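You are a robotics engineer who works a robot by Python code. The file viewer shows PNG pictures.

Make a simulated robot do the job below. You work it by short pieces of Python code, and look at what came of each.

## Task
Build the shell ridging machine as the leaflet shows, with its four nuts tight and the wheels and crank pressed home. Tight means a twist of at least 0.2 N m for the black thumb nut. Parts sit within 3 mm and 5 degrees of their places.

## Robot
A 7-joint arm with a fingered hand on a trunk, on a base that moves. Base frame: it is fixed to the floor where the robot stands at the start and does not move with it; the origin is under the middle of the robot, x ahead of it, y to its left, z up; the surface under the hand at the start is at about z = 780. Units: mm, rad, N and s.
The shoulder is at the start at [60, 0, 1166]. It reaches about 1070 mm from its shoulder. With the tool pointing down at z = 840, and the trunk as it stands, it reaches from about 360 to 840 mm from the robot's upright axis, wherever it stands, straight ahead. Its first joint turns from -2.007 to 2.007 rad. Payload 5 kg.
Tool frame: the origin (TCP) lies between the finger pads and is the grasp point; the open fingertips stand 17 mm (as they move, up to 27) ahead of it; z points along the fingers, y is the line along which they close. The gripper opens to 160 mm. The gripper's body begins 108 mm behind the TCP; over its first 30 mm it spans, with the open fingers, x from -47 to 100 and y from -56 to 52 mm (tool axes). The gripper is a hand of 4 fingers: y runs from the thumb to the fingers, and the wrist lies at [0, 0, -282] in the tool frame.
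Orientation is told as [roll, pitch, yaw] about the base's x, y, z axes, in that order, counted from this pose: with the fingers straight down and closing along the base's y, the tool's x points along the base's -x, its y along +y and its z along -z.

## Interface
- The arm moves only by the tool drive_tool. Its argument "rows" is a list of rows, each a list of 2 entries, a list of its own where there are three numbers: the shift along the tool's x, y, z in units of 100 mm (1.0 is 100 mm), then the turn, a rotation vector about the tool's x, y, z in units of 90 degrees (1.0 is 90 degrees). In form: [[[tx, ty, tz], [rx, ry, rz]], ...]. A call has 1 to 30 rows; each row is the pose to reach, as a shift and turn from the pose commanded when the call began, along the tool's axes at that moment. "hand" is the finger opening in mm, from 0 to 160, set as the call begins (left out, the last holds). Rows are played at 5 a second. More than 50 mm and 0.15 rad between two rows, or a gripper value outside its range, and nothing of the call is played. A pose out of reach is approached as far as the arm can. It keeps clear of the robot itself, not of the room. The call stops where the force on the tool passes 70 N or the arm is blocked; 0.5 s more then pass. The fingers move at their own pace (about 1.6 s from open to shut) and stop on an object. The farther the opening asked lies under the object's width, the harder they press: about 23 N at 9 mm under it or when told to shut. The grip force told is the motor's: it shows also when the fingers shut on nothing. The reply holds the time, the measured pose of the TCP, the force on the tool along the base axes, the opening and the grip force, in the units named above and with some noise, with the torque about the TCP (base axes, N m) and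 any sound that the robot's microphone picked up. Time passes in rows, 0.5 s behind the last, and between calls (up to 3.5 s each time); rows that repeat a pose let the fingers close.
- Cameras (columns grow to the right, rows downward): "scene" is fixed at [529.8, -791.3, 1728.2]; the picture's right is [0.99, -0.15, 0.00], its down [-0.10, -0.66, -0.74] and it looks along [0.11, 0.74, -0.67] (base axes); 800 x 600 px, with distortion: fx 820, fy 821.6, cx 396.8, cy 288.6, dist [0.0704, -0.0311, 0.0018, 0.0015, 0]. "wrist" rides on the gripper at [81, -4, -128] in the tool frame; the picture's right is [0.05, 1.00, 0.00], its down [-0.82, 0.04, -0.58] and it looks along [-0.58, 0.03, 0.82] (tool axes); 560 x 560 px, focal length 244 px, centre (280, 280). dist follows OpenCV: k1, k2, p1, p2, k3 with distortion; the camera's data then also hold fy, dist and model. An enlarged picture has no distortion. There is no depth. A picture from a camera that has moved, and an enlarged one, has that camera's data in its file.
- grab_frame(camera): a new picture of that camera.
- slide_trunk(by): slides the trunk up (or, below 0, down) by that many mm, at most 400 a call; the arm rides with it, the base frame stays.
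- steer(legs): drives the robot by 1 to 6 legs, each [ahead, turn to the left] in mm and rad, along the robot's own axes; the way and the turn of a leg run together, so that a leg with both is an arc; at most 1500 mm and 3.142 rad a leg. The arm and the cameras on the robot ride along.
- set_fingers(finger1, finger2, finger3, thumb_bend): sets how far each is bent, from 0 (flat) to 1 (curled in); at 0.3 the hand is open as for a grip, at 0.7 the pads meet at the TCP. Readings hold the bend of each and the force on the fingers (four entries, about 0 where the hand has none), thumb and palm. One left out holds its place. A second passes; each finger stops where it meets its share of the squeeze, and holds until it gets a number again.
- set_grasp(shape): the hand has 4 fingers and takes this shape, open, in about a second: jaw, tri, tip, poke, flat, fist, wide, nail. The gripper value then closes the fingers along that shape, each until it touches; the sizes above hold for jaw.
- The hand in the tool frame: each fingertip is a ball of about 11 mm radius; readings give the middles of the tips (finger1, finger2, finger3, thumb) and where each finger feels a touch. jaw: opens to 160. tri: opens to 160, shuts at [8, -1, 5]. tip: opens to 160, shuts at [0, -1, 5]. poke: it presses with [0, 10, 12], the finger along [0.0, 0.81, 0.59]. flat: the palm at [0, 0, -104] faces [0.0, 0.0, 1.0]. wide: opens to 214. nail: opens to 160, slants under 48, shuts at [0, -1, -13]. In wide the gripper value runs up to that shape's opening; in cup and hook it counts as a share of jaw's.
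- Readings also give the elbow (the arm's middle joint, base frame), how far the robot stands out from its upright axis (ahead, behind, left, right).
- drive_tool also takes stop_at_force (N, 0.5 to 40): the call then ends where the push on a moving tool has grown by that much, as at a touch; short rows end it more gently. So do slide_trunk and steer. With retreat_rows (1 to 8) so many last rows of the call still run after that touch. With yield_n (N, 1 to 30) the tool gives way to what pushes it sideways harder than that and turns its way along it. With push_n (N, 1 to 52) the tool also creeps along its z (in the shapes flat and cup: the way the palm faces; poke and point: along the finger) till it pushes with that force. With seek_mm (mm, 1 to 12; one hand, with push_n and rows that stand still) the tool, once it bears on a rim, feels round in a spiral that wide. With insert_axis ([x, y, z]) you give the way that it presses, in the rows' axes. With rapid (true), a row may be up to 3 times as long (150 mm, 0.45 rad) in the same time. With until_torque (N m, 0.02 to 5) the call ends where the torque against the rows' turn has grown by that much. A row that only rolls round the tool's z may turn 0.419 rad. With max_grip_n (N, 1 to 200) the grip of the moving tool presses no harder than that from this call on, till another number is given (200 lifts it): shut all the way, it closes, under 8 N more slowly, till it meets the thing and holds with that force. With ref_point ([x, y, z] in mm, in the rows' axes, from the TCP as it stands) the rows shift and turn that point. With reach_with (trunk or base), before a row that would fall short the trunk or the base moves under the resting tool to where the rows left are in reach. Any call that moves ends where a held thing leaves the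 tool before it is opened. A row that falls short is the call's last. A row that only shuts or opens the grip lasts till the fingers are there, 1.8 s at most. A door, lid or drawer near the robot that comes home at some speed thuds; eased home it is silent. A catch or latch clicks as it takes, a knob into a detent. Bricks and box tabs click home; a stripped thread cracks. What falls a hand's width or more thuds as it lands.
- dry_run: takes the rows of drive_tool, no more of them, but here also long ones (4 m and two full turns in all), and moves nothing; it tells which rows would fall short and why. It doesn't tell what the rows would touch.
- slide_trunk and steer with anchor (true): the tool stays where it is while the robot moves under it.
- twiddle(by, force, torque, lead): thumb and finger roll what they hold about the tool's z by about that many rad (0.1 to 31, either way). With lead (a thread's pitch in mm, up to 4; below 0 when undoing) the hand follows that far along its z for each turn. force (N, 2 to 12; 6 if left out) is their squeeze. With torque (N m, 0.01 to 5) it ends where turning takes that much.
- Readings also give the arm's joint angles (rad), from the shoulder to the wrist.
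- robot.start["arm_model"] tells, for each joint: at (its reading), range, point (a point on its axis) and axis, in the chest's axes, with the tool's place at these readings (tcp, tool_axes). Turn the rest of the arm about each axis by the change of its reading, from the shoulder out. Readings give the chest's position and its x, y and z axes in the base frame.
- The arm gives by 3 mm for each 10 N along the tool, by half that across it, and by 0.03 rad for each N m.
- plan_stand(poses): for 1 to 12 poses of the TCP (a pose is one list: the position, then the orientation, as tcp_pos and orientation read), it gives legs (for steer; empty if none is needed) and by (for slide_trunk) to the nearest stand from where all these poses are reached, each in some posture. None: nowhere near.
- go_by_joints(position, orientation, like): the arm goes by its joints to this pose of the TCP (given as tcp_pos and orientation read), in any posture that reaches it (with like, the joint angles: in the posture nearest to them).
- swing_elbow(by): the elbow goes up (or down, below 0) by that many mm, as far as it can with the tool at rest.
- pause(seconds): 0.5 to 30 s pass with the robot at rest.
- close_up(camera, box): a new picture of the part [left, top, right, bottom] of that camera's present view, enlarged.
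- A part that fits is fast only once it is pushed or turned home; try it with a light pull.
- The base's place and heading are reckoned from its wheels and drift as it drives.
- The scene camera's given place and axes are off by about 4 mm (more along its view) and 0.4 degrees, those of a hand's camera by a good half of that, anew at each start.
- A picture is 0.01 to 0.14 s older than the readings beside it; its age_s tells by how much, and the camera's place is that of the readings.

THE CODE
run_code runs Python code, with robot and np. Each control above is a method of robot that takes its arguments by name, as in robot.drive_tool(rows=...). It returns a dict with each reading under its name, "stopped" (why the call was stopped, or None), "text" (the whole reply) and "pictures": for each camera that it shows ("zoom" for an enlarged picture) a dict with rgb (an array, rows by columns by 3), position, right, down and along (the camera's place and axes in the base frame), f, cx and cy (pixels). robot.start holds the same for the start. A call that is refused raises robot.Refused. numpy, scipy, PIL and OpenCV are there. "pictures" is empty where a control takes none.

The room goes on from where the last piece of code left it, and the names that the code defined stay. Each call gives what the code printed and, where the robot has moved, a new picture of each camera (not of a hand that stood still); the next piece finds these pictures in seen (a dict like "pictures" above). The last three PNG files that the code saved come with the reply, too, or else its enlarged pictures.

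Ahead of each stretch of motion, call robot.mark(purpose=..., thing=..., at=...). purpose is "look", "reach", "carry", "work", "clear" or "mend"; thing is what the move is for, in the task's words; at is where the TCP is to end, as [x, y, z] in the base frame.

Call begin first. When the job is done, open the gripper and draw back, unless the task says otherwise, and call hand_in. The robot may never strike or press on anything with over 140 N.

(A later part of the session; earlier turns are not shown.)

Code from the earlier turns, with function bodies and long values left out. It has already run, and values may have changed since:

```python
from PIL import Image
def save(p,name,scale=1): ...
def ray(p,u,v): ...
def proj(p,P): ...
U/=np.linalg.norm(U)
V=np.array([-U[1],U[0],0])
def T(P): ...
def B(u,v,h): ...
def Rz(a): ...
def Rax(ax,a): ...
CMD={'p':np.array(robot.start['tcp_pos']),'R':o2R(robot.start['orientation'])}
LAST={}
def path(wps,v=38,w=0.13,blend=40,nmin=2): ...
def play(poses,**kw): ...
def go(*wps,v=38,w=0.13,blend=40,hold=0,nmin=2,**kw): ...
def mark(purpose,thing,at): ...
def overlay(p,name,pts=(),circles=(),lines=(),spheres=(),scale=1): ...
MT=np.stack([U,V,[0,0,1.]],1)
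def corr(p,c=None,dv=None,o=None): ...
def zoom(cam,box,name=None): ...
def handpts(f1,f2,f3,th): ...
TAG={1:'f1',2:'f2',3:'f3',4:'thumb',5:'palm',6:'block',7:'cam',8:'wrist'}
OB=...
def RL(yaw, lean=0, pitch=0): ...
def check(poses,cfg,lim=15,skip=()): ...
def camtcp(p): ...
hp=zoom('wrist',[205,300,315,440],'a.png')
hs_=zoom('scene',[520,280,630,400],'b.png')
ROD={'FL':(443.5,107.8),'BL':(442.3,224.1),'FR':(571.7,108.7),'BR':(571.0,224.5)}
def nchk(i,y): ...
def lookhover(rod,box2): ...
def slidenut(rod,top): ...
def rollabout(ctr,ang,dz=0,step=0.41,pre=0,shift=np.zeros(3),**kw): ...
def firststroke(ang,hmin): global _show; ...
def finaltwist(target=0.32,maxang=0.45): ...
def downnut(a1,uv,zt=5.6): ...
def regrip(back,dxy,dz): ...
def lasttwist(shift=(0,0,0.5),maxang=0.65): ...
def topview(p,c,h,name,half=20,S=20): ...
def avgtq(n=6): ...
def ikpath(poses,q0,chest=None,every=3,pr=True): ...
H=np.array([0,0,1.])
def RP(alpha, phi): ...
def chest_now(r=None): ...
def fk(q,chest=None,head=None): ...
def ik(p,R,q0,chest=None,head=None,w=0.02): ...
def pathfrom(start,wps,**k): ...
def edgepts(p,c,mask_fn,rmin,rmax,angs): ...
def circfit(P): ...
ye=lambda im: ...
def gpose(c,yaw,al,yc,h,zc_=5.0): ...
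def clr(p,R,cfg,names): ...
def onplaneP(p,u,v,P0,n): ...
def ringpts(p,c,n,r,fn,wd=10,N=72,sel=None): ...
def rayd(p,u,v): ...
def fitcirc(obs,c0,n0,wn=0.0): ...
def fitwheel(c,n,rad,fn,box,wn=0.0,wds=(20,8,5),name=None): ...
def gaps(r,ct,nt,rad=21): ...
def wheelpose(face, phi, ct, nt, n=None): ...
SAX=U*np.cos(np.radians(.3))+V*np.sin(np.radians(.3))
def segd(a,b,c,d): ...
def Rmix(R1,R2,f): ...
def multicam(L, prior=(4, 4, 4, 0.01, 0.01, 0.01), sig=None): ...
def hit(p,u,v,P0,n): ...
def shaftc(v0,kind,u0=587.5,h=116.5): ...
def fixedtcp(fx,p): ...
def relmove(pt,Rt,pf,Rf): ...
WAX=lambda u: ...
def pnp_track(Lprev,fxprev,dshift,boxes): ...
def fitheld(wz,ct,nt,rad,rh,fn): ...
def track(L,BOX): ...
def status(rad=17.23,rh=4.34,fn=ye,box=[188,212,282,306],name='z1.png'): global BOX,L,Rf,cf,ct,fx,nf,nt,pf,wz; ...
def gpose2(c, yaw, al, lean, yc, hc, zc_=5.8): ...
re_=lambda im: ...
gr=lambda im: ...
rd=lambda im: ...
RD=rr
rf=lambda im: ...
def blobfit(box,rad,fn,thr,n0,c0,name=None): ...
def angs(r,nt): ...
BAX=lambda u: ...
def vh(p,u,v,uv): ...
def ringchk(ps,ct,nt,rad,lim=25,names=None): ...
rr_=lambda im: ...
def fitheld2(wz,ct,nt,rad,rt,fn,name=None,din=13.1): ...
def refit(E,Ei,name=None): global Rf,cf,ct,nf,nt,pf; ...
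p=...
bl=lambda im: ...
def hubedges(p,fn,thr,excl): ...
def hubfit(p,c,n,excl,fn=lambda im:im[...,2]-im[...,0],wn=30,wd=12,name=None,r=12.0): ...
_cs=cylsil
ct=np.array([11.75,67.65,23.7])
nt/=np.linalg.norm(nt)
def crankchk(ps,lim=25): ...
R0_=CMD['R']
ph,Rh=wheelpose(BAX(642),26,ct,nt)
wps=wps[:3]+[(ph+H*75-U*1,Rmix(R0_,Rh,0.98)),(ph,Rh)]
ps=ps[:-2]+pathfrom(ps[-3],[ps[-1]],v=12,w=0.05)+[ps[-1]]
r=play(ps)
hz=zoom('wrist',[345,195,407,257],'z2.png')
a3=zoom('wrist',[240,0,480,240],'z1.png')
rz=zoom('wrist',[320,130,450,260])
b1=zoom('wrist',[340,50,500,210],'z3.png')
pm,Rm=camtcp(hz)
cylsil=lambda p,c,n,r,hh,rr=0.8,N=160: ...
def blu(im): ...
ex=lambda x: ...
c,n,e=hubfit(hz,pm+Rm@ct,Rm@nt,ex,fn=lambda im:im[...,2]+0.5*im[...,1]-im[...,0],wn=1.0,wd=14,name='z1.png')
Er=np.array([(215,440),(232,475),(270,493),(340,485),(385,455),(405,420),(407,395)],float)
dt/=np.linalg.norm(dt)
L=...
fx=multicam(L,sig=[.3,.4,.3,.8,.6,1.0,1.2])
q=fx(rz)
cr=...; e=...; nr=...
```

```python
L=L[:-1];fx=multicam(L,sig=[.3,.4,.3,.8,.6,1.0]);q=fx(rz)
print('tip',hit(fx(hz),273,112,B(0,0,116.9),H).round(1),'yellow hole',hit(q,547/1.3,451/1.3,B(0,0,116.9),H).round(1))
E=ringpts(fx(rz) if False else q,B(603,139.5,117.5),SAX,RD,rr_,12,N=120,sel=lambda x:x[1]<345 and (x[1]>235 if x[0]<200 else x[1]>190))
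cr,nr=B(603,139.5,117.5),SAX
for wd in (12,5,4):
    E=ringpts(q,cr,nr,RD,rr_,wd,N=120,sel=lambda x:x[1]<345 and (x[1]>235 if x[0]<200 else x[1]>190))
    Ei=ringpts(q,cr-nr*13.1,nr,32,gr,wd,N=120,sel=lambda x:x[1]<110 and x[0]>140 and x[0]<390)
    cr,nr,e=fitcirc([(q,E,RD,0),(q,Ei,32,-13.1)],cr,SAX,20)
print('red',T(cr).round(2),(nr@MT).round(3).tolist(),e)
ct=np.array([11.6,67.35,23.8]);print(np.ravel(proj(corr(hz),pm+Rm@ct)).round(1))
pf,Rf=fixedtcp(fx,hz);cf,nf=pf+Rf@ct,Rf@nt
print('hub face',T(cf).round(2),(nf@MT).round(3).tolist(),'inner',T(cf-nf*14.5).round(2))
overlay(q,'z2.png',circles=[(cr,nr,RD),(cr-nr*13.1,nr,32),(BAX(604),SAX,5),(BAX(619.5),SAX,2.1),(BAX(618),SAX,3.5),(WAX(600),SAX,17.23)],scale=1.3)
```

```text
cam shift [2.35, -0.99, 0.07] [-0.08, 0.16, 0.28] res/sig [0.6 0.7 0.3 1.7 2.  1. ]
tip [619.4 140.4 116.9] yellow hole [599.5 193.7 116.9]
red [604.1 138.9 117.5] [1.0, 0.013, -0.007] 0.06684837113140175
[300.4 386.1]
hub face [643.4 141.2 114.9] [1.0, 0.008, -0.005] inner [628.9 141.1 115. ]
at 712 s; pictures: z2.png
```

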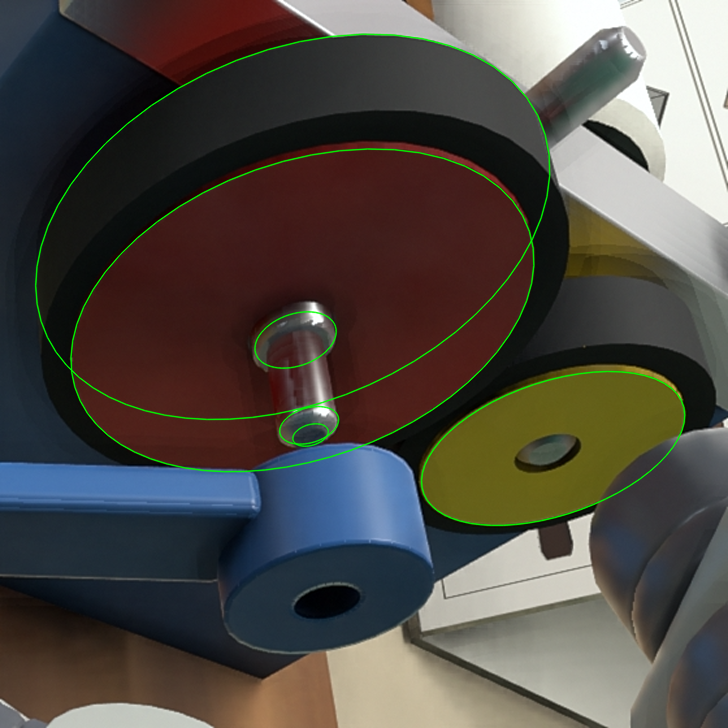

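```python
r=go(relmove(*wheelpose(BAX(636),26,ct,nt),pf,Rf),v=3,hold=1)
hz=zoom('wrist',[345,195,407,257],'z2.png');a3=zoom('wrist',[300,60,450,210],'z1.png');b1=zoom('wrist',[340,60,500,220],'z3.png')
```

```text
t 713.6 stop: None | T [661.8  79.6  89.8] meas-cmd [ 0.5  1.4 -1.6] [0.31, -0.13, 0.14] | F(uvz) [ 0.5  0.2 -0.5] [0.0, -0.01, 0.04] | w 19.3 23.1 [0.1, 19.7, 0.0, 0.1, 19.9, 0.1]
   q [1.347, 1.384, 0.169, 1.211, -0.134, 1.789, -2.232] elbow [ 700.8 -108.9  530.2] chest [ 335.  -289.1  499.5]
   > touch: [-, [-0.1, 9.8, 5.1], -, [-0.8, -10.9, 4.6]]
   > joints allow a turn about the tool's z of: [6.283, -1.222]
at 714 s; pictures: scene, wrist, z2.png, z1.png, z3.png
```

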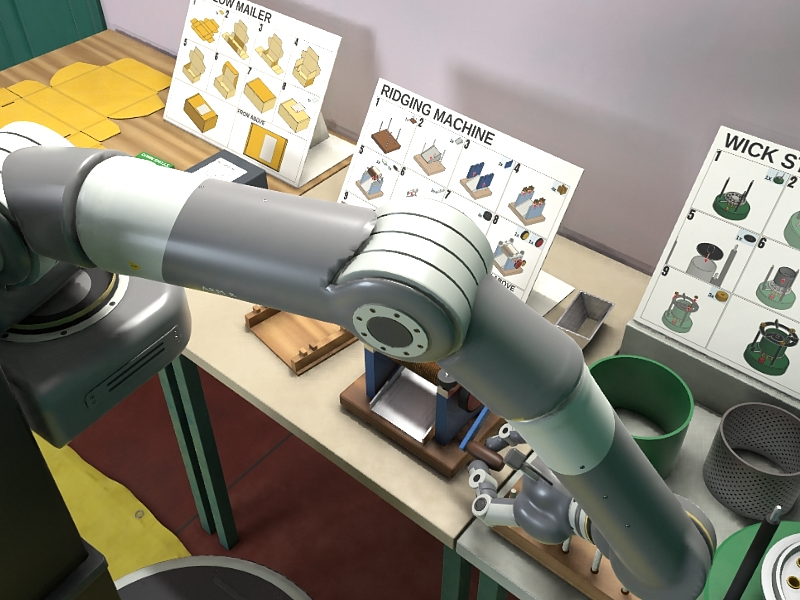

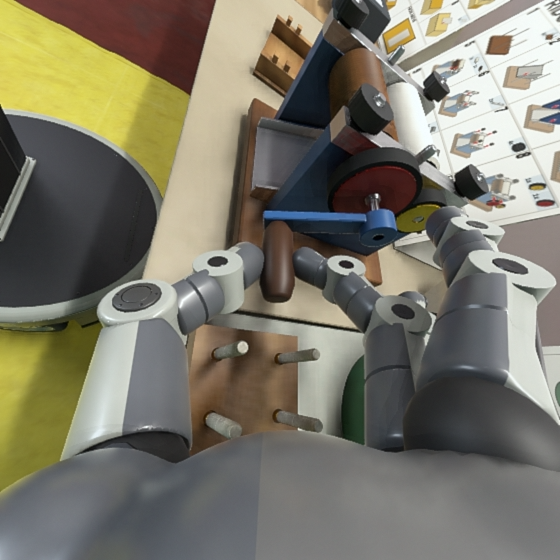

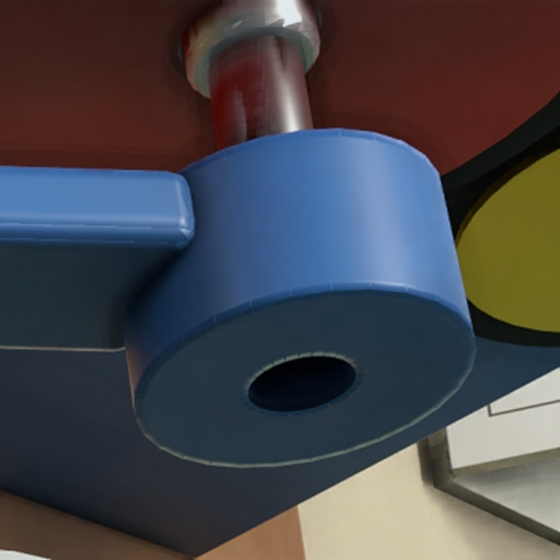

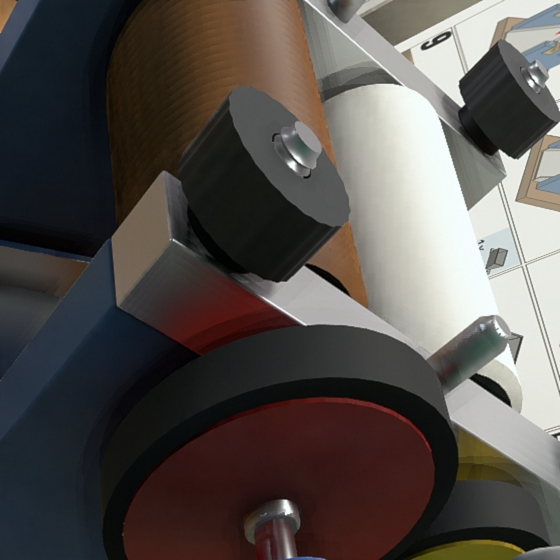

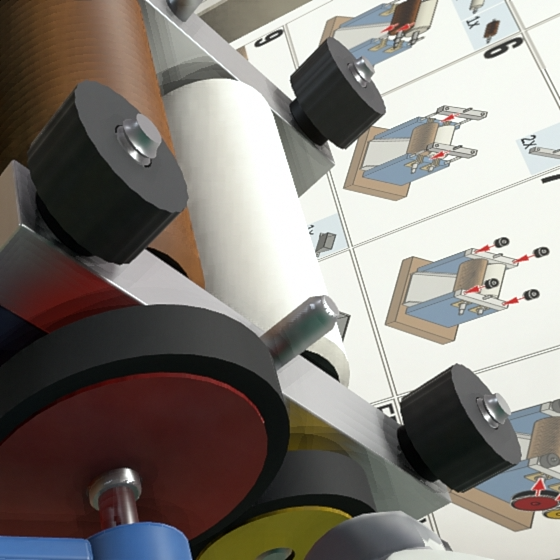

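```python
L=[(b1,B(*ROD['FR'],157),149,128),(b1,B(*ROD['BL'],157),368,67),(b1,B(*ROD['BR'],157),503,406),(b1,B(571.4,166.6,151.3),329,306),(a3,B(580.7,96.8,124.5),116,306),(hz,B(580.0,236.5,24.5),193,558)]
fx=multicam(L,sig=[.3,.4,.3,.8,.6,1.0])
pf,Rf=fixedtcp(fx,hz);cf,nf=pf+Rf@ct,Rf@nt
print('hub face',T(cf).round(2),(nf@MT).round(3).tolist(),'inner',T(cf-nf*14.5).round(2))
overlay(fx(hz),'z2.png',circles=[(BAX(603.5),SAX,5),(BAX(604.5),SAX,3.5),(BAX(618),SAX,3.5),(cf-nf*14.5,nf,3.7),(cf,nf,3.7),(WAX(600),SAX,17.23)],scale=1.3)
```

```text
cam shift [0.21, 0.19, -1.55] [0.02, 0.22, -0.01] res/sig [0.4 0.3 0.5 1.6 0.2 0.9]
hub face [634.8 141.2 116.1] [1.0, 0.005, 0.003] inner [620.3 141.1 116. ]
at 714 s; pictures: z2.png
```

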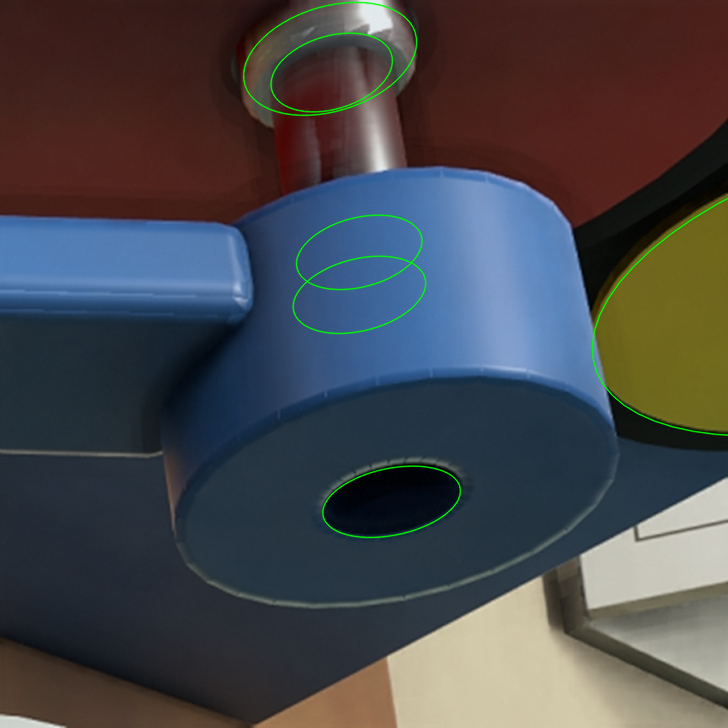

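```python
mark('work','crank',CMD['p']-SAX*19)
t1=relmove(*wheelpose(BAX(634.2),26,ct,nt),pf,Rf);t2=relmove(*wheelpose(BAX(618.5),26,ct,nt),pf,Rf)
r=go(t1,t2,v=1.3,blend=0,stop_at_force=3.5,hold=1);print(r['fingertips'],r.get('touch'))
hz=zoom('wrist',[345,195,407,257],'z2.png');cz=zoom('wrist',[240,140,440,340],'z1.png')
```

```text
t 717.2 stop: None | T [643.6  78.1  91.7] meas-cmd [-1.5  0.9 -0.9] [-0.14, -0.15, 0.08] | F(uvz) [ 0.9  0.7 -1.3] [0.02, 0.04, -0.05] | w 19.3 22.8 [0.1, 20.0, 0.1, 0.1, 20.2, 0.0]
   q [1.342, 1.353, 0.168, 1.285, -0.105, 1.735, -2.211] elbow [ 700.  -108.8  544.4] chest [ 335.  -289.2  499.5]
   > touch: [-, [0.6, 10.0, 5.0], -, [-0.7, -10.5, 4.8]]
   > joints allow a turn about the tool's z of: [6.283, -1.396]
[[30.4, 94.9, 3.4], [0.0, 16.8, 4.9], [-29.9, 95.6, 4.6], [0.4, -20.4, 3.0]] [None, [0.6, 10.0, 5.0], None, [-0.7, -10.5, 4.8]]
at 717 s; pictures: scene, wrist, z2.png, z1.png
```

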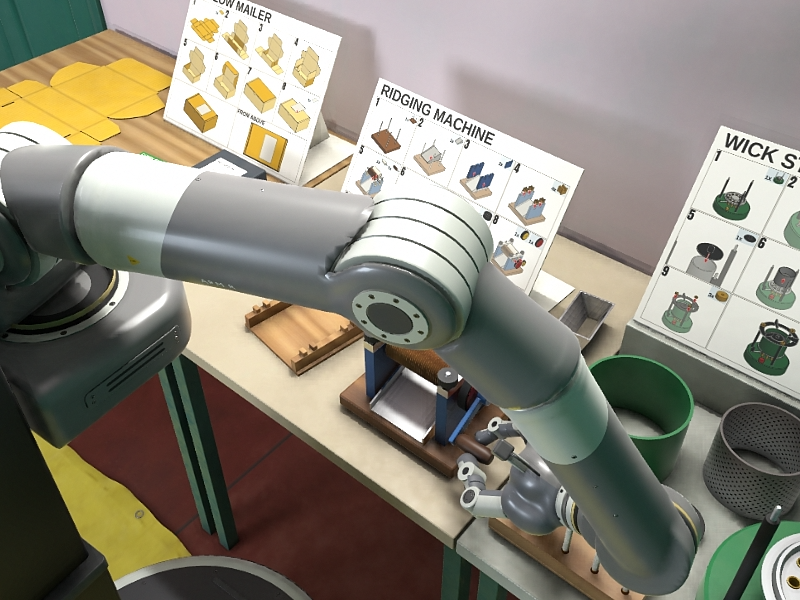

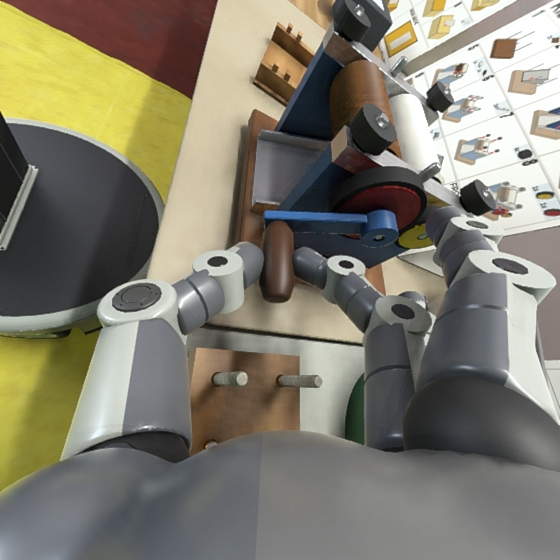

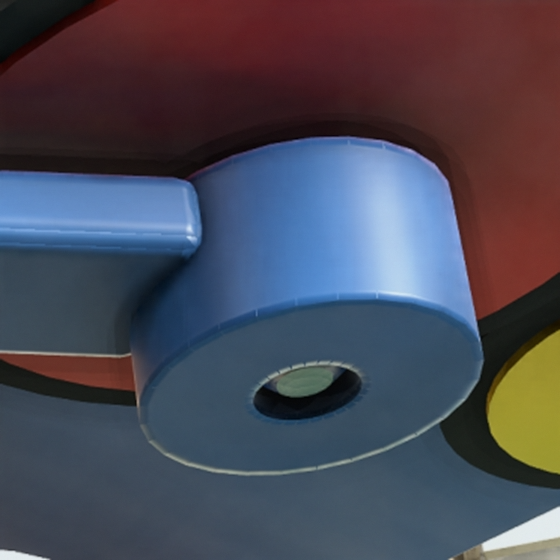

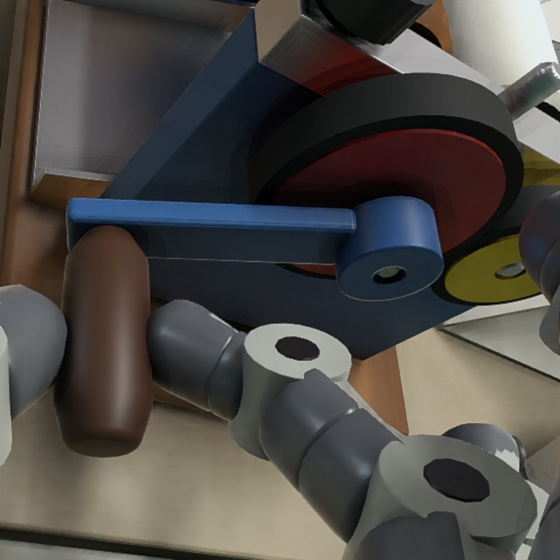

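```python
r=go((CMD['p']-SAX*5.0-H*0.4,None),v=1.0,hold=2);print(r['fingertips'],r.get('touch'),(np.array(r['mean force'])@MT).round(1))
hz=zoom('wrist',[345,195,407,257],'z2.png');cz=zoom('wrist',[240,140,440,340],'z1.png')
```

```text
t 719.3 stop: None | T [641.6  77.7  90.4] meas-cmd [ 1.5  0.4 -1.9] [-0.11, -0.32, -0.02] | F(uvz) [ 5.5 -2.  -1.6] [-0.04, -0.02, -0.03] | w 19.2 22.5 [0.0, 20.3, 0.0, 0.1, 22.2, 0.1]
   q [1.342, 1.346, 0.169, 1.3, -0.098, 1.719, -2.206] elbow [ 694.3 -109.5  545.9] chest [ 335.3 -288.4  499. ]
   > mean force: [2.53, -5.83, -1.81]
   > touch: [-, [0.7, 9.8, 5.0], -, [-0.8, -11.1, 4.1]]
   > joints allow a turn about the tool's z of: [6.283, -1.396]
   > heard: snap
[[30.4, 94.9, 3.4], [0.0, 16.8, 4.9], [-29.9, 95.6, 4.6], [0.4, -20.4, 3.0]] [None, [0.7, 9.8, 5.0], None, [-0.8, -11.1, 4.1]] [ 6.1 -1.9 -1.8]
at 719 s; pictures: scene, wrist, z2.png, z1.png
```

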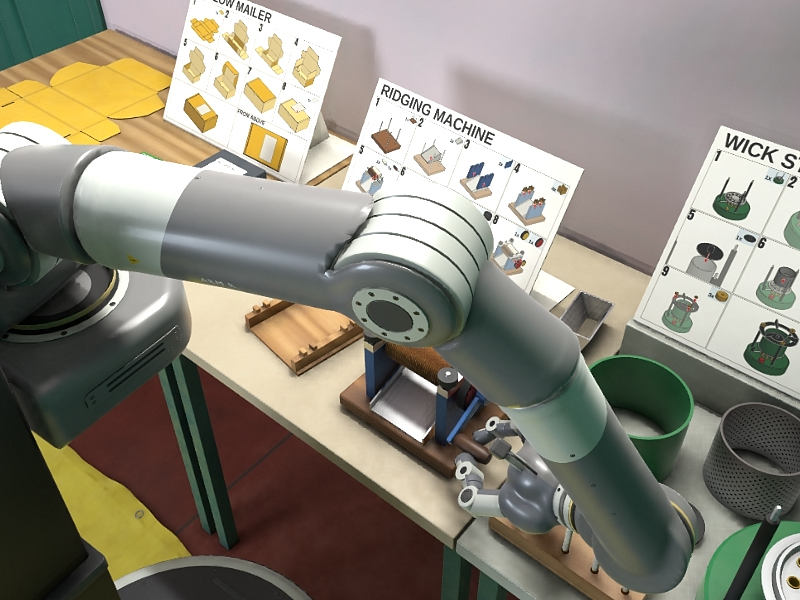

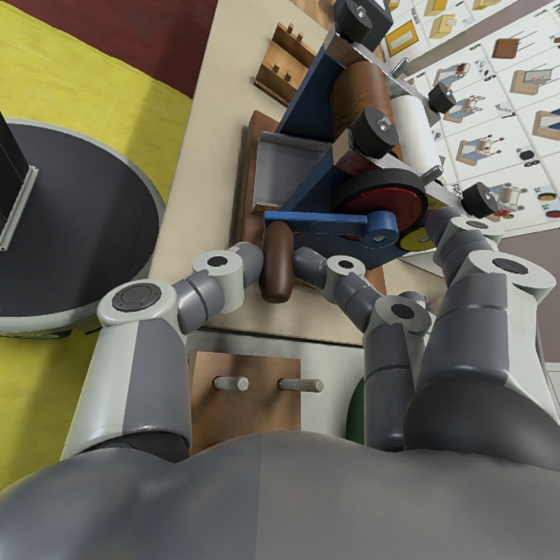

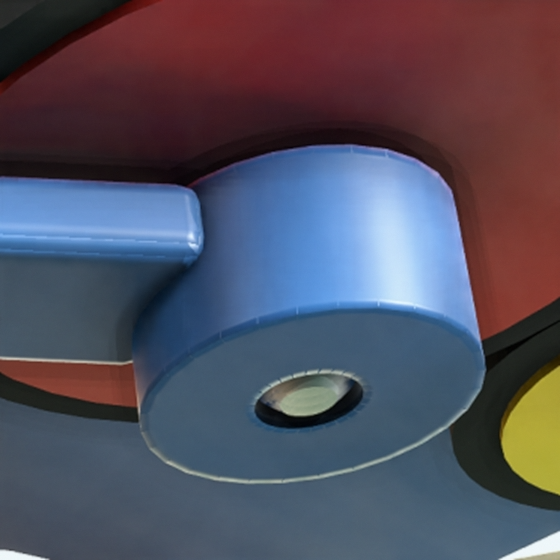

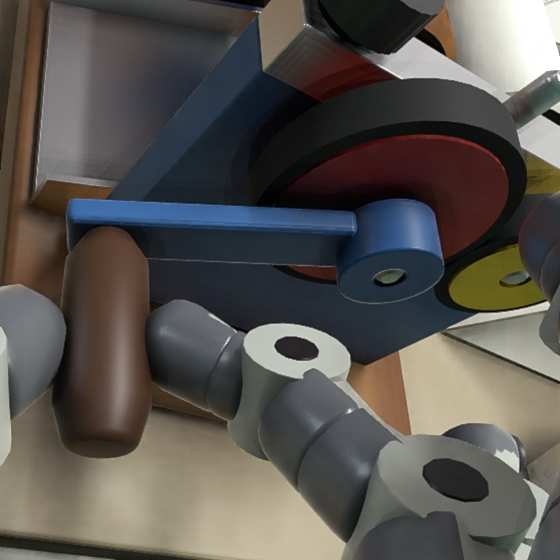

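```python
import inspect
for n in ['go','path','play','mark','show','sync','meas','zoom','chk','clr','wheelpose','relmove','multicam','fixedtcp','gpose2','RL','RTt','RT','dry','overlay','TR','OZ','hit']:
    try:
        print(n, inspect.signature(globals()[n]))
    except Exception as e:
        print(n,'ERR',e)
print(CMD)
print({k:v for k,v in LAST.items() if k not in ('pictures','text')})
print(list(OB.keys()))
z1=zoom('wrist',[345,195,407,257],'z1')
p=robot.grab_frame(camera='scene')['pictures']['scene']
from PIL import Image
Image.fromarray(p['rgb']).save('sc.png')
pw=robot.grab_frame(camera='wrist')['pictures']['wrist']
Image.fromarray(pw['rgb']).resize((1120,1120)).save('wr.png')
```

```text
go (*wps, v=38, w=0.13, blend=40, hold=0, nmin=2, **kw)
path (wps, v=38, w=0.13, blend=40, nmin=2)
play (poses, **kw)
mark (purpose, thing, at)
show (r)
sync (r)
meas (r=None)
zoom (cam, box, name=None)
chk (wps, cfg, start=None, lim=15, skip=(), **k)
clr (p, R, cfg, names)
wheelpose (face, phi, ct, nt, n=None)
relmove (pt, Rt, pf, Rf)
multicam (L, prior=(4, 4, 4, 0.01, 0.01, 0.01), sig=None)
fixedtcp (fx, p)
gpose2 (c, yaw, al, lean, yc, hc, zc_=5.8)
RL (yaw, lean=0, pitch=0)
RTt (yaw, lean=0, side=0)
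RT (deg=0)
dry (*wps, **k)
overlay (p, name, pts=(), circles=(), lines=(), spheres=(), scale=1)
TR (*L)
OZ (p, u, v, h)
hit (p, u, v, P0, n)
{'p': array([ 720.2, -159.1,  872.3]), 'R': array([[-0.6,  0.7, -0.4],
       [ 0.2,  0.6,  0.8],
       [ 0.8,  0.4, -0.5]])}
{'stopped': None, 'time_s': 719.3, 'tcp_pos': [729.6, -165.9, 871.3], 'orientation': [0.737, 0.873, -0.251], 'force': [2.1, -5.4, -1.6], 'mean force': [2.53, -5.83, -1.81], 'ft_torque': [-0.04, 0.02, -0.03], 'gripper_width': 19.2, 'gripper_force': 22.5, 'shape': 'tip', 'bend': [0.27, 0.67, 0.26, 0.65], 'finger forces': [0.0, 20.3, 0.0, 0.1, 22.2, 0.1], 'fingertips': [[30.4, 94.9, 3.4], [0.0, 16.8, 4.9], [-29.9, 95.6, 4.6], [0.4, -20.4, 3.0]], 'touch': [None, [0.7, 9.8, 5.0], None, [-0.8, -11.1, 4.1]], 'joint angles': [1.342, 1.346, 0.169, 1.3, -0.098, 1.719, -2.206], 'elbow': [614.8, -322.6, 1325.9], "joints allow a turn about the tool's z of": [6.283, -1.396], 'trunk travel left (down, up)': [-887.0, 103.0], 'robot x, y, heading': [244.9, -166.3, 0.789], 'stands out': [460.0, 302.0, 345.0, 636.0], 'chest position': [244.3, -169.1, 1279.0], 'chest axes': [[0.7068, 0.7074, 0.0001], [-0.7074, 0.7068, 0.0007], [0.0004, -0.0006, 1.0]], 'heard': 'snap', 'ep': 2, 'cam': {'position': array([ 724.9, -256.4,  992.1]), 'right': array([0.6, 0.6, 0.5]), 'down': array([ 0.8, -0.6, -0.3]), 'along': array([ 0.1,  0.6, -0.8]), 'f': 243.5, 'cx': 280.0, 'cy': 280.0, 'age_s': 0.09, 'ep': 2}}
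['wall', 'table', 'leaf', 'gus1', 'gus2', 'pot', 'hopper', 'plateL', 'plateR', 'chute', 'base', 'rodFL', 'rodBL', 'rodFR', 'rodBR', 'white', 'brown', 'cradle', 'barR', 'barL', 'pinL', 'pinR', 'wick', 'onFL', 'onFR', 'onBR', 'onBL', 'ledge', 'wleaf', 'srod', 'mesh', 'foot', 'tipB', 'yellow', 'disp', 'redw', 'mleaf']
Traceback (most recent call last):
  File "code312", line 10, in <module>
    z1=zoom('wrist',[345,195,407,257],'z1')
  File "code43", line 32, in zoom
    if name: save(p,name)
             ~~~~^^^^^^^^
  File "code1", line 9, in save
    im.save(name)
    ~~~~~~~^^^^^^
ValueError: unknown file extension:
at 719 s; pictures: 1234_zoom.png
```

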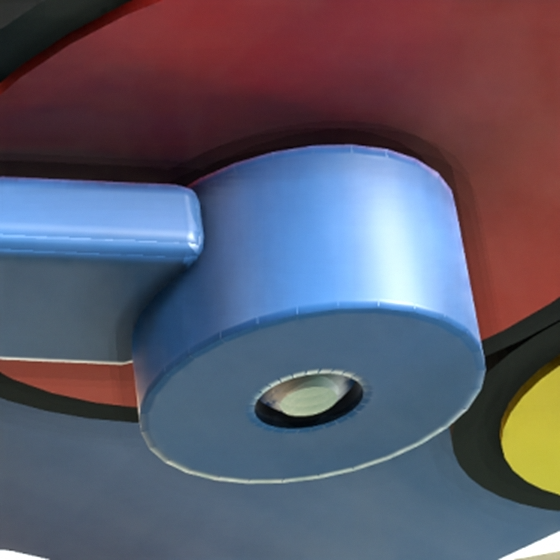

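```python
p=robot.grab_frame(camera='scene')['pictures']['scene']
from PIL import Image
Image.fromarray(p['rgb']).save('sc.png')
pw=robot.grab_frame(camera='wrist')['pictures']['wrist']
Image.fromarray(pw['rgb']).resize((1120,1120)).save('wr.png')
print(T(CMD['p']),T(LAST['tcp_pos']),SAX,U,V,H)
```

```text
[640.1  77.3  92.3] [651.3  79.9  91.3] [ 0.7 -0.8  0. ] [ 0.7 -0.8  0. ] [0.8 0.7 0. ] [0. 0. 1.]
at 719 s; pictures: sc.png, wr.png
```

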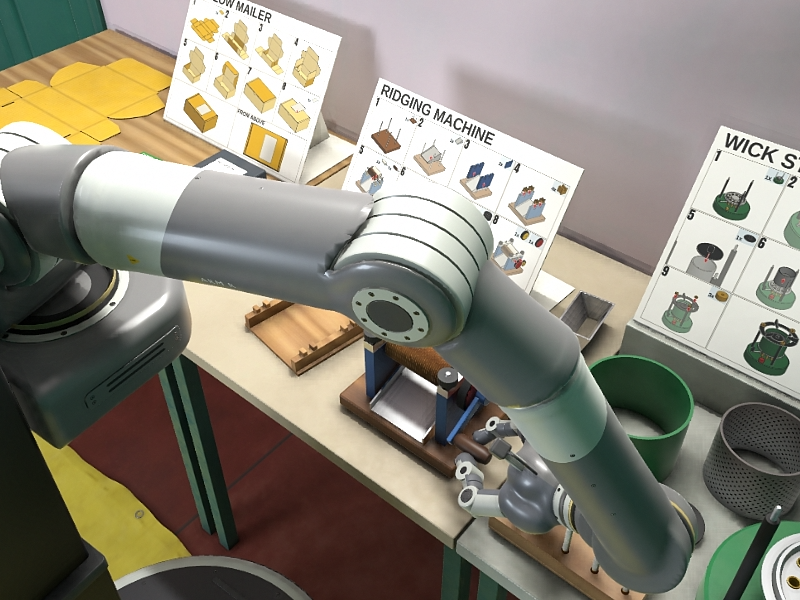

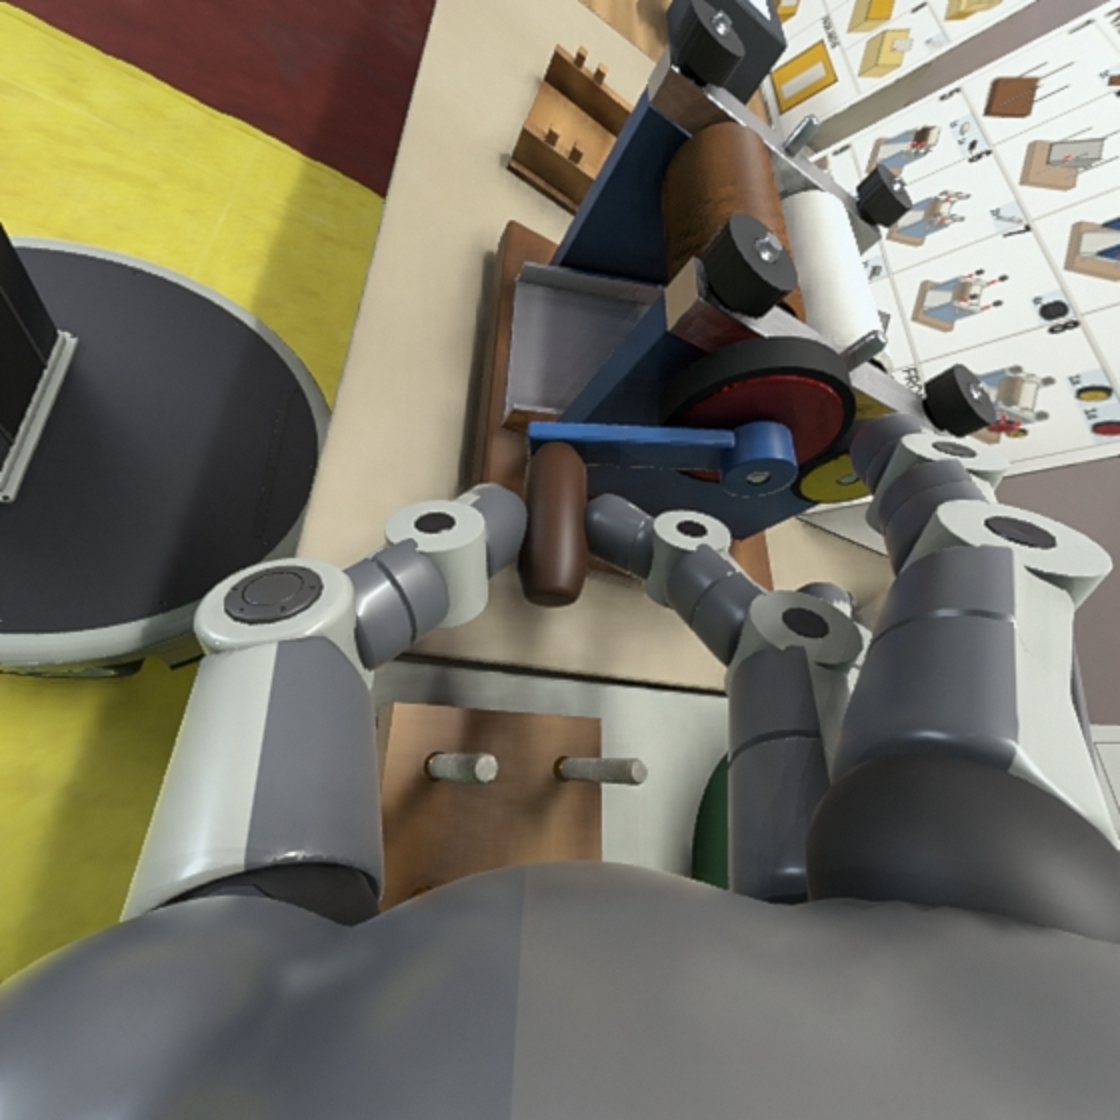

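```python
p0=CMD['p'].copy()
mark('work','crank',p0+SAX*8.5)
r=go((p0+SAX*8.5,None),v=3,hold=3)
print(np.array(r['mean force'])@MT, r.get('heard'))
z1=zoom('wrist',[345,195,407,257])
```

```text
t 721.0 stop: None | T [645.9  77.7  92.6] meas-cmd [-2.7  0.4  0.4] [-0.02, 0.0, 0.08] | F(uvz) [-3.4  0.2 -1.7] [-0.03, -0.01, -0.02] | w 19.1 23.0 [0.0, 19.5, 0.1, 0.0, 19.4, 0.0]
   q [1.342, 1.356, 0.169, 1.276, -0.112, 1.745, -2.211] elbow [ 698.1 -105.6  539.5] chest [ 335.1 -288.9  500.6]
   > mean force: [-2.23, 3.05, -1.05]
   > touch: [-, [-1.5, 10.0, 5.2], -, [-0.7, -10.9, 4.0]]
   > joints allow a turn about the tool's z of: [6.283, -1.222]
[-3.8  0.3 -1.1] None
at 721 s; pictures: scene, wrist, 1239_zoom.png
```

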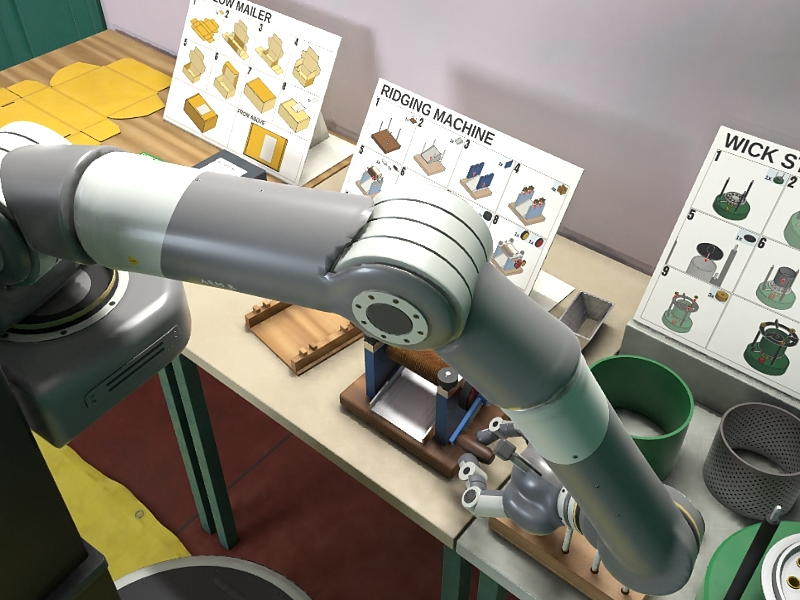

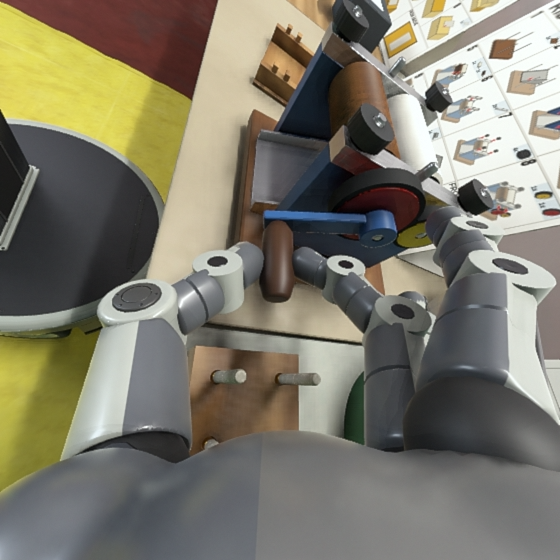

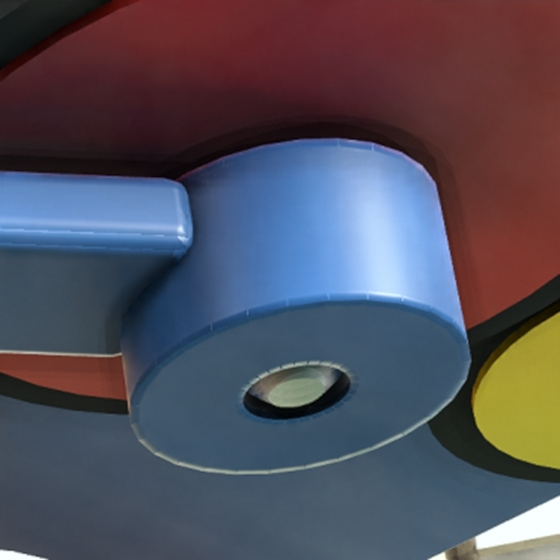

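```python
hs2=zoom('scene',[520,255,650,385],'hs2.png')
save(hp,'hp.png')
save(hs_,'hs_.png')
print(hp['rgb'].shape, T(hp['position']))
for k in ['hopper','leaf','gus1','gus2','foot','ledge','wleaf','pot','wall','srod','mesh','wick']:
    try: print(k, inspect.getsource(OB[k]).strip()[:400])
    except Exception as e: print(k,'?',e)
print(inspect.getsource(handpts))
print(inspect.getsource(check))
```

```text
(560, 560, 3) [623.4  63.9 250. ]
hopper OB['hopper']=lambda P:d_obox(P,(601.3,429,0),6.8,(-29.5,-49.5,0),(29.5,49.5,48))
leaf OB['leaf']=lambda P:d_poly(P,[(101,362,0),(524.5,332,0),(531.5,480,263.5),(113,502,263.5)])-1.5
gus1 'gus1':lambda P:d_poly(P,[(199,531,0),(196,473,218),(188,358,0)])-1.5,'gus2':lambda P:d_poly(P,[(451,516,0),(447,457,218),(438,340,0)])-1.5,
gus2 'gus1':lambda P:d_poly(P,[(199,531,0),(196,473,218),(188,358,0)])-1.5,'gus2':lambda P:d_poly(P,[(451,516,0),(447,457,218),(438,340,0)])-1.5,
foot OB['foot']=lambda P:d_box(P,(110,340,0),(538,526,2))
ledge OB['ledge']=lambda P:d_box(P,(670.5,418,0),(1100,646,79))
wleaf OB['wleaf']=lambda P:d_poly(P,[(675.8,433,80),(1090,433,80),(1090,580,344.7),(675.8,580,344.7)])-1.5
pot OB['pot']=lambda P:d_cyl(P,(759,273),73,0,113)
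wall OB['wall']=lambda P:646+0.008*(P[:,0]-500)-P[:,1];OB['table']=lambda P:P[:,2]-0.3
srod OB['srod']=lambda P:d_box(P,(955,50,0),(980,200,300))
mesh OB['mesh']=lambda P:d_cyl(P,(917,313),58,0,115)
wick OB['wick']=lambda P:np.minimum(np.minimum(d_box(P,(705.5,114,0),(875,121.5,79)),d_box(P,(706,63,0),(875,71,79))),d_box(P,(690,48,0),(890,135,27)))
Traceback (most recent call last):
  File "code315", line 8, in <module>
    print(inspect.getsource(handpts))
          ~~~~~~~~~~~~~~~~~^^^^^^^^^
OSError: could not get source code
at 721 s; pictures: hs2.png, hp.png, hs_.png
```

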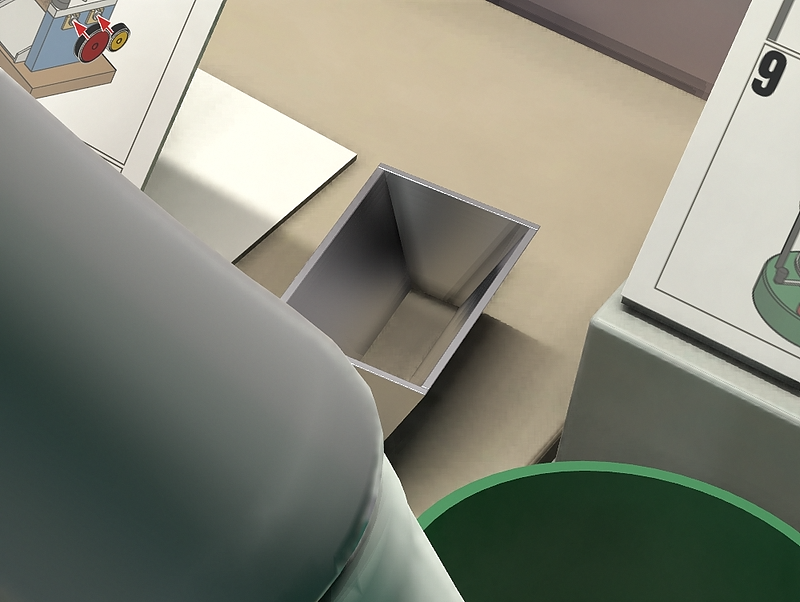

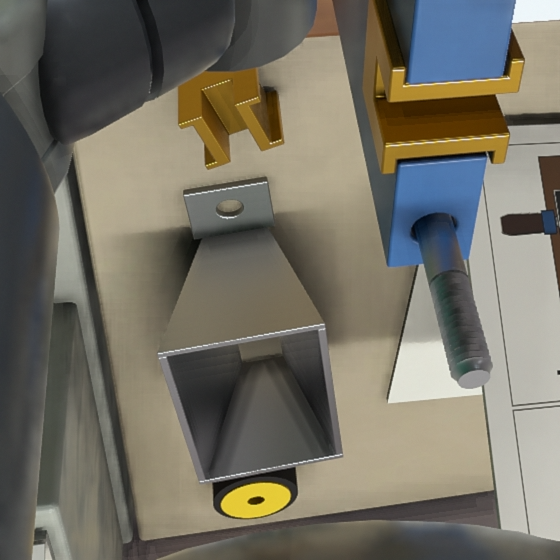

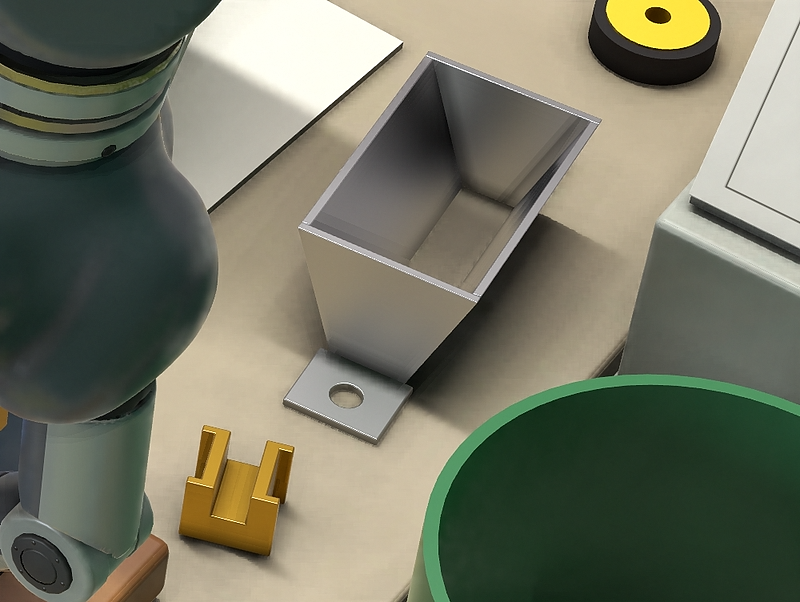

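```python
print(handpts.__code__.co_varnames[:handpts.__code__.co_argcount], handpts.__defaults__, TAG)
S=handpts(124,68,124,-70);print(S.shape)
for t in range(len(TAG)):
    m=S[:,4]==t
    if m.any(): print(TAG[t],(S[m,:3]-S[m,3:4]).min(0).round(0),(S[m,:3]+S[m,3:4]).max(0).round(0))
names=['leaf','gus2','foot','ledge','wleaf','pot','wall','table']
for yaw in (-83.2,96.8):
    for pitch in (-25,-20,-15,-10,-5,0,5,10,15,20):
        R=RL(yaw,0,pitch);p=B(601.3,429,36)-R@np.array([0,-1,5.])
        o=clr(p,R,(124,68,124,-70),names)
        print(yaw,pitch,{k:v for k,v in o.items() if v[0]<30 and k!='table'})
```

```text
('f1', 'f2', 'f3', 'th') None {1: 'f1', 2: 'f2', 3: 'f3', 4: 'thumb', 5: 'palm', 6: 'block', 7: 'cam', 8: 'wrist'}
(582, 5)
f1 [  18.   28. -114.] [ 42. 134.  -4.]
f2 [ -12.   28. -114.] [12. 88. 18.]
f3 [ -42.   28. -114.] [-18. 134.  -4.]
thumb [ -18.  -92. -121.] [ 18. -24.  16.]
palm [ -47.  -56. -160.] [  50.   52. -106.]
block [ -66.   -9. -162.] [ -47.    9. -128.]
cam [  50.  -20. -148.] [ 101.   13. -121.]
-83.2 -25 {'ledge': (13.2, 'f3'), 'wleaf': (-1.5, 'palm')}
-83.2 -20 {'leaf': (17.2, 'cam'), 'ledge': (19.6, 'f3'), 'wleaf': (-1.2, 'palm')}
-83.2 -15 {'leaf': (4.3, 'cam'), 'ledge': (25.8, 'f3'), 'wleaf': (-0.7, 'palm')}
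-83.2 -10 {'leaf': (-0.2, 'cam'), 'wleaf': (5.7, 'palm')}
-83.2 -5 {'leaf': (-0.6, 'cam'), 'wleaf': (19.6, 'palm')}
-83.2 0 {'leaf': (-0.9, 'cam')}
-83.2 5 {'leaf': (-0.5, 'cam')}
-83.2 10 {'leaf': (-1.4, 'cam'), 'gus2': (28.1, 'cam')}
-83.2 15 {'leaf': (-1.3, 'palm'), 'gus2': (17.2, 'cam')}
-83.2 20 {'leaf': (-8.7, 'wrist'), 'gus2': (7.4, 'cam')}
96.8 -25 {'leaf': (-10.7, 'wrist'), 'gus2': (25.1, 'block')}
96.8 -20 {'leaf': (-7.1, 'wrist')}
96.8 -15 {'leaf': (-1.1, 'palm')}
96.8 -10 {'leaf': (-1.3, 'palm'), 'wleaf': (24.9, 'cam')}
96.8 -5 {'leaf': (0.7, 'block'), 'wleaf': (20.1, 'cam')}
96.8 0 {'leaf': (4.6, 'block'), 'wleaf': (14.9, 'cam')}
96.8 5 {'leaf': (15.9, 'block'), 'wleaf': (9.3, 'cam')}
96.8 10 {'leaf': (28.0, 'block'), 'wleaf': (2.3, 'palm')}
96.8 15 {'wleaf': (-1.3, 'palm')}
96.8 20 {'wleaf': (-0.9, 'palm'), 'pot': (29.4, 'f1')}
at 721 s; pictures: none, as the robot has not moved
```

```python
names=['leaf','gus2','foot','ledge','wleaf','pot','wall']
res=[]
for yaw in (-83.2,96.8):
    for lean in (0,5,10,15,20):
        best=None
        for pitch in range(-40,25,2):
            R=Rax(Rz(np.radians(6.8))@U,np.radians(lean))@RL(yaw,0,pitch);p=B(601.3,429,33)-R@np.array([0,-1,5.])
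            o=clr(p,R,(124,68,124,-70),names+['table']);m=min(v[0] for k,v in o.items() if k!='table')
            if o['table'][0]>4 and (best is None or m>best[0]): best=(m,pitch,{k:v for k,v in o.items() if v[0]<30})
        print('C',yaw,lean,best)
for yaw,sg in ((6.8,1),(186.8,-1)):
  for cfg in ((124,48,124,-50),(48,48,48,-50)):
    for pitch in (0,15,25,35,45,55):
        best=None
        for lean in range(-20,21,2):
            ax=Rz(np.radians(6.8))@V
            R=Rax(ax,np.radians(lean))@RL(yaw,0,sg*pitch);p=B(601.3,429,36)-R@np.array([0,-1,5.])
            o=clr(p,R,cfg,names+['table']);m=min(v[0] for k,v in o.items() if k!='table')
            if o['table'][0]>4 and (best is None or m>best[0]): best=(m,lean,{k:v for k,v in o.items() if v[0]<30})
        print('A',yaw,cfg[0],pitch,best)
```

```text
C -83.2 0 (1.3, -10, {'leaf': (1.3, 'cam'), 'wleaf': (5.1, 'palm'), 'table': (20.2, 'f2')})
C -83.2 5 (6.7, -10, {'leaf': (6.7, 'cam'), 'wleaf': (8.2, 'palm'), 'table': (15.2, 'thumb')})
C -83.2 10 (13.9, -8, {'leaf': (13.9, 'cam'), 'wleaf': (14.6, 'palm'), 'table': (9.2, 'thumb')})
C -83.2 15 None
C -83.2 20 None
C 96.8 0 (9.3, 2, {'leaf': (9.3, 'block'), 'wleaf': (11.2, 'cam'), 'table': (20.2, 'f2')})
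C 96.8 5 (17.1, 4, {'leaf': (17.1, 'block'), 'wleaf': (18.6, 'cam'), 'table': (14.2, 'f2')})
C 96.8 10 (20.5, 2, {'leaf': (20.5, 'block'), 'wleaf': (23.7, 'palm'), 'table': (8.2, 'f2')})
C 96.8 15 None
C 96.8 20 None
A 6.8 124 0 (-11.6, -16, {'leaf': (-11.6, 'f1'), 'gus2': (15.2, 'f3'), 'foot': (8.3, 'f1'), 'ledge': (8.7, 'thumb'), 'wleaf': (12.5, 'thumb'), 'table': (10.0, 'f1')})
A 6.8 124 15 (-11.1, -14, {'leaf': (-11.1, 'f1'), 'gus2': (14.2, 'f3'), 'foot': (4.5, 'f1'), 'ledge': (5.9, 'thumb'), 'wleaf': (10.5, 'thumb'), 'table': (6.2, 'f1')})
A 6.8 124 25 (-10.5, -12, {'leaf': (-10.5, 'f1'), 'gus2': (14.4, 'f3'), 'foot': (2.8, 'f1'), 'ledge': (2.8, 'thumb'), 'wleaf': (10.2, 'thumb'), 'table': (4.5, 'f1')})
A 6.8 124 35 (-10.7, 16, {'leaf': (-10.7, 'f1'), 'ledge': (-10.6, 'thumb'), 'wleaf': (14.0, 'thumb'), 'pot': (1.6, 'palm'), 'table': (10.8, 'thumb')})
A 6.8 124 45 (-10.4, 2, {'leaf': (-10.4, 'f3'), 'gus2': (21.4, 'f3'), 'foot': (20.8, 'f1'), 'ledge': (-4.5, 'thumb'), 'wleaf': (16.8, 'thumb'), 'pot': (10.4, 'palm'), 'table': (22.5, 'thumb')})
A 6.8 124 55 (-10.5, 0, {'leaf': (-10.5, 'f3'), 'gus2': (21.3, 'f3'), 'foot': (10.4, 'f1'), 'ledge': (-2.3, 'thumb'), 'wleaf': (21.8, 'thumb'), 'pot': (10.7, 'palm'), 'table': (12.1, 'f1')})
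A 6.8 48 0 (-3.5, -4, {'leaf': (-3.5, 'f1'), 'foot': (21.0, 'f3'), 'ledge': (-1.4, 'thumb'), 'wleaf': (-3.5, 'thumb'), 'table': (20.6, 'f1')})
A 6.8 48 15 (-4.5, -4, {'leaf': (-4.5, 'f1'), 'foot': (18.2, 'f1'), 'ledge': (-2.8, 'thumb'), 'wleaf': (2.4, 'thumb'), 'table': (12.9, 'f1')})
A 6.8 48 25 (-3.8, -6, {'leaf': (-3.8, 'f1'), 'foot': (14.2, 'f1'), 'ledge': (-2.6, 'thumb'), 'wleaf': (6.5, 'thumb'), 'table': (6.4, 'f1')})
A 6.8 48 35 (-4.8, -2, {'leaf': (-0.6, 'f2'), 'foot': (12.5, 'f1'), 'ledge': (-4.8, 'thumb'), 'wleaf': (10.0, 'thumb'), 'pot': (29.8, 'palm'), 'table': (5.3, 'f1')})
A 6.8 48 45 (-4.5, 2, {'leaf': (0.2, 'f2'), 'foot': (10.8, 'f1'), 'ledge': (-4.5, 'thumb'), 'wleaf': (16.8, 'thumb'), 'pot': (10.4, 'palm'), 'table': (4.9, 'f1')})
A 6.8 48 55 (-3.5, 6, {'leaf': (3.0, 'f2'), 'foot': (9.5, 'f1'), 'ledge': (-3.5, 'thumb'), 'wleaf': (25.4, 'thumb'), 'pot': (5.4, 'palm'), 'table': (5.2, 'f1')})
A 186.8 124 0 (-3.4, -16, {'leaf': (-2.9, 'thumb'), 'foot': (14.6, 'thumb'), 'ledge': (0.2, 'f1'), 'wleaf': (-3.4, 'f1'), 'table': (11.0, 'thumb')})
A 186.8 124 15 (-11.1, -14, {'leaf': (-9.1, 'thumb'), 'foot': (15.8, 'thumb'), 'ledge': (-1.6, 'f3'), 'wleaf': (-11.1, 'f1'), 'table': (12.6, 'thumb')})
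A 186.8 124 25 (-11.0, -10, {'leaf': (-7.0, 'thumb'), 'foot': (18.3, 'thumb'), 'ledge': (-1.5, 'f1'), 'wleaf': (-11.0, 'f1'), 'table': (15.9, 'thumb')})
A 186.8 124 35 (-10.1, -14, {'leaf': (-9.9, 'thumb'), 'foot': (15.7, 'thumb'), 'ledge': (-0.1, 'f3'), 'wleaf': (-10.1, 'f1'), 'table': (12.4, 'thumb')})
A 186.8 124 45 (-10.0, -20, {'leaf': (-9.9, 'thumb'), 'foot': (12.6, 'thumb'), 'ledge': (-0.6, 'f3'), 'wleaf': (-10.0, 'f1'), 'table': (7.4, 'thumb')})
A 186.8 124 55 (-9.1, -20, {'leaf': (-9.1, 'thumb'), 'foot': (12.6, 'thumb'), 'ledge': (-2.6, 'f3'), 'wleaf': (-4.3, 'f1'), 'pot': (27.7, 'f3'), 'table': (7.2, 'thumb')})
A 186.8 48 0 (-0.1, -10, {'leaf': (-0.1, 'palm'), 'foot': (18.3, 'thumb'), 'ledge': (1.6, 'f2'), 'wleaf': (5.0, 'f2'), 'table': (16.0, 'thumb')})
A 186.8 48 15 (-3.0, -6, {'leaf': (-2.3, 'thumb'), 'foot': (21.1, 'thumb'), 'ledge': (-3.0, 'f2'), 'wleaf': (2.1, 'f1'), 'table': (19.4, 'thumb')})
A 186.8 48 25 (-6.9, -8, {'leaf': (-6.9, 'thumb'), 'foot': (19.6, 'thumb'), 'ledge': (-2.6, 'f2'), 'wleaf': (4.6, 'f1'), 'table': (17.6, 'thumb')})
A 186.8 48 35 (-7.8, 0, {'leaf': (-6.5, 'thumb'), 'foot': (25.6, 'thumb'), 'ledge': (-7.8, 'f2'), 'wleaf': (-3.6, 'f1'), 'table': (7.0, 'f3')})
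A 186.8 48 45 (-6.9, -2, {'leaf': (-6.9, 'thumb'), 'foot': (23.9, 'thumb'), 'ledge': (-5.7, 'f2'), 'wleaf': (-0.5, 'f1'), 'pot': (19.7, 'palm'), 'table': (4.9, 'f3')})
A 186.8 48 55 (-7.6, -6, {'leaf': (-7.6, 'thumb'), 'foot': (20.7, 'thumb'), 'ledge': (-3.3, 'f2'), 'wleaf': (4.0, 'f1'), 'pot': (19.0, 'palm'), 'table': (5.2, 'f3')})
at 721 s; pictures: none, as the robot has not moved
```

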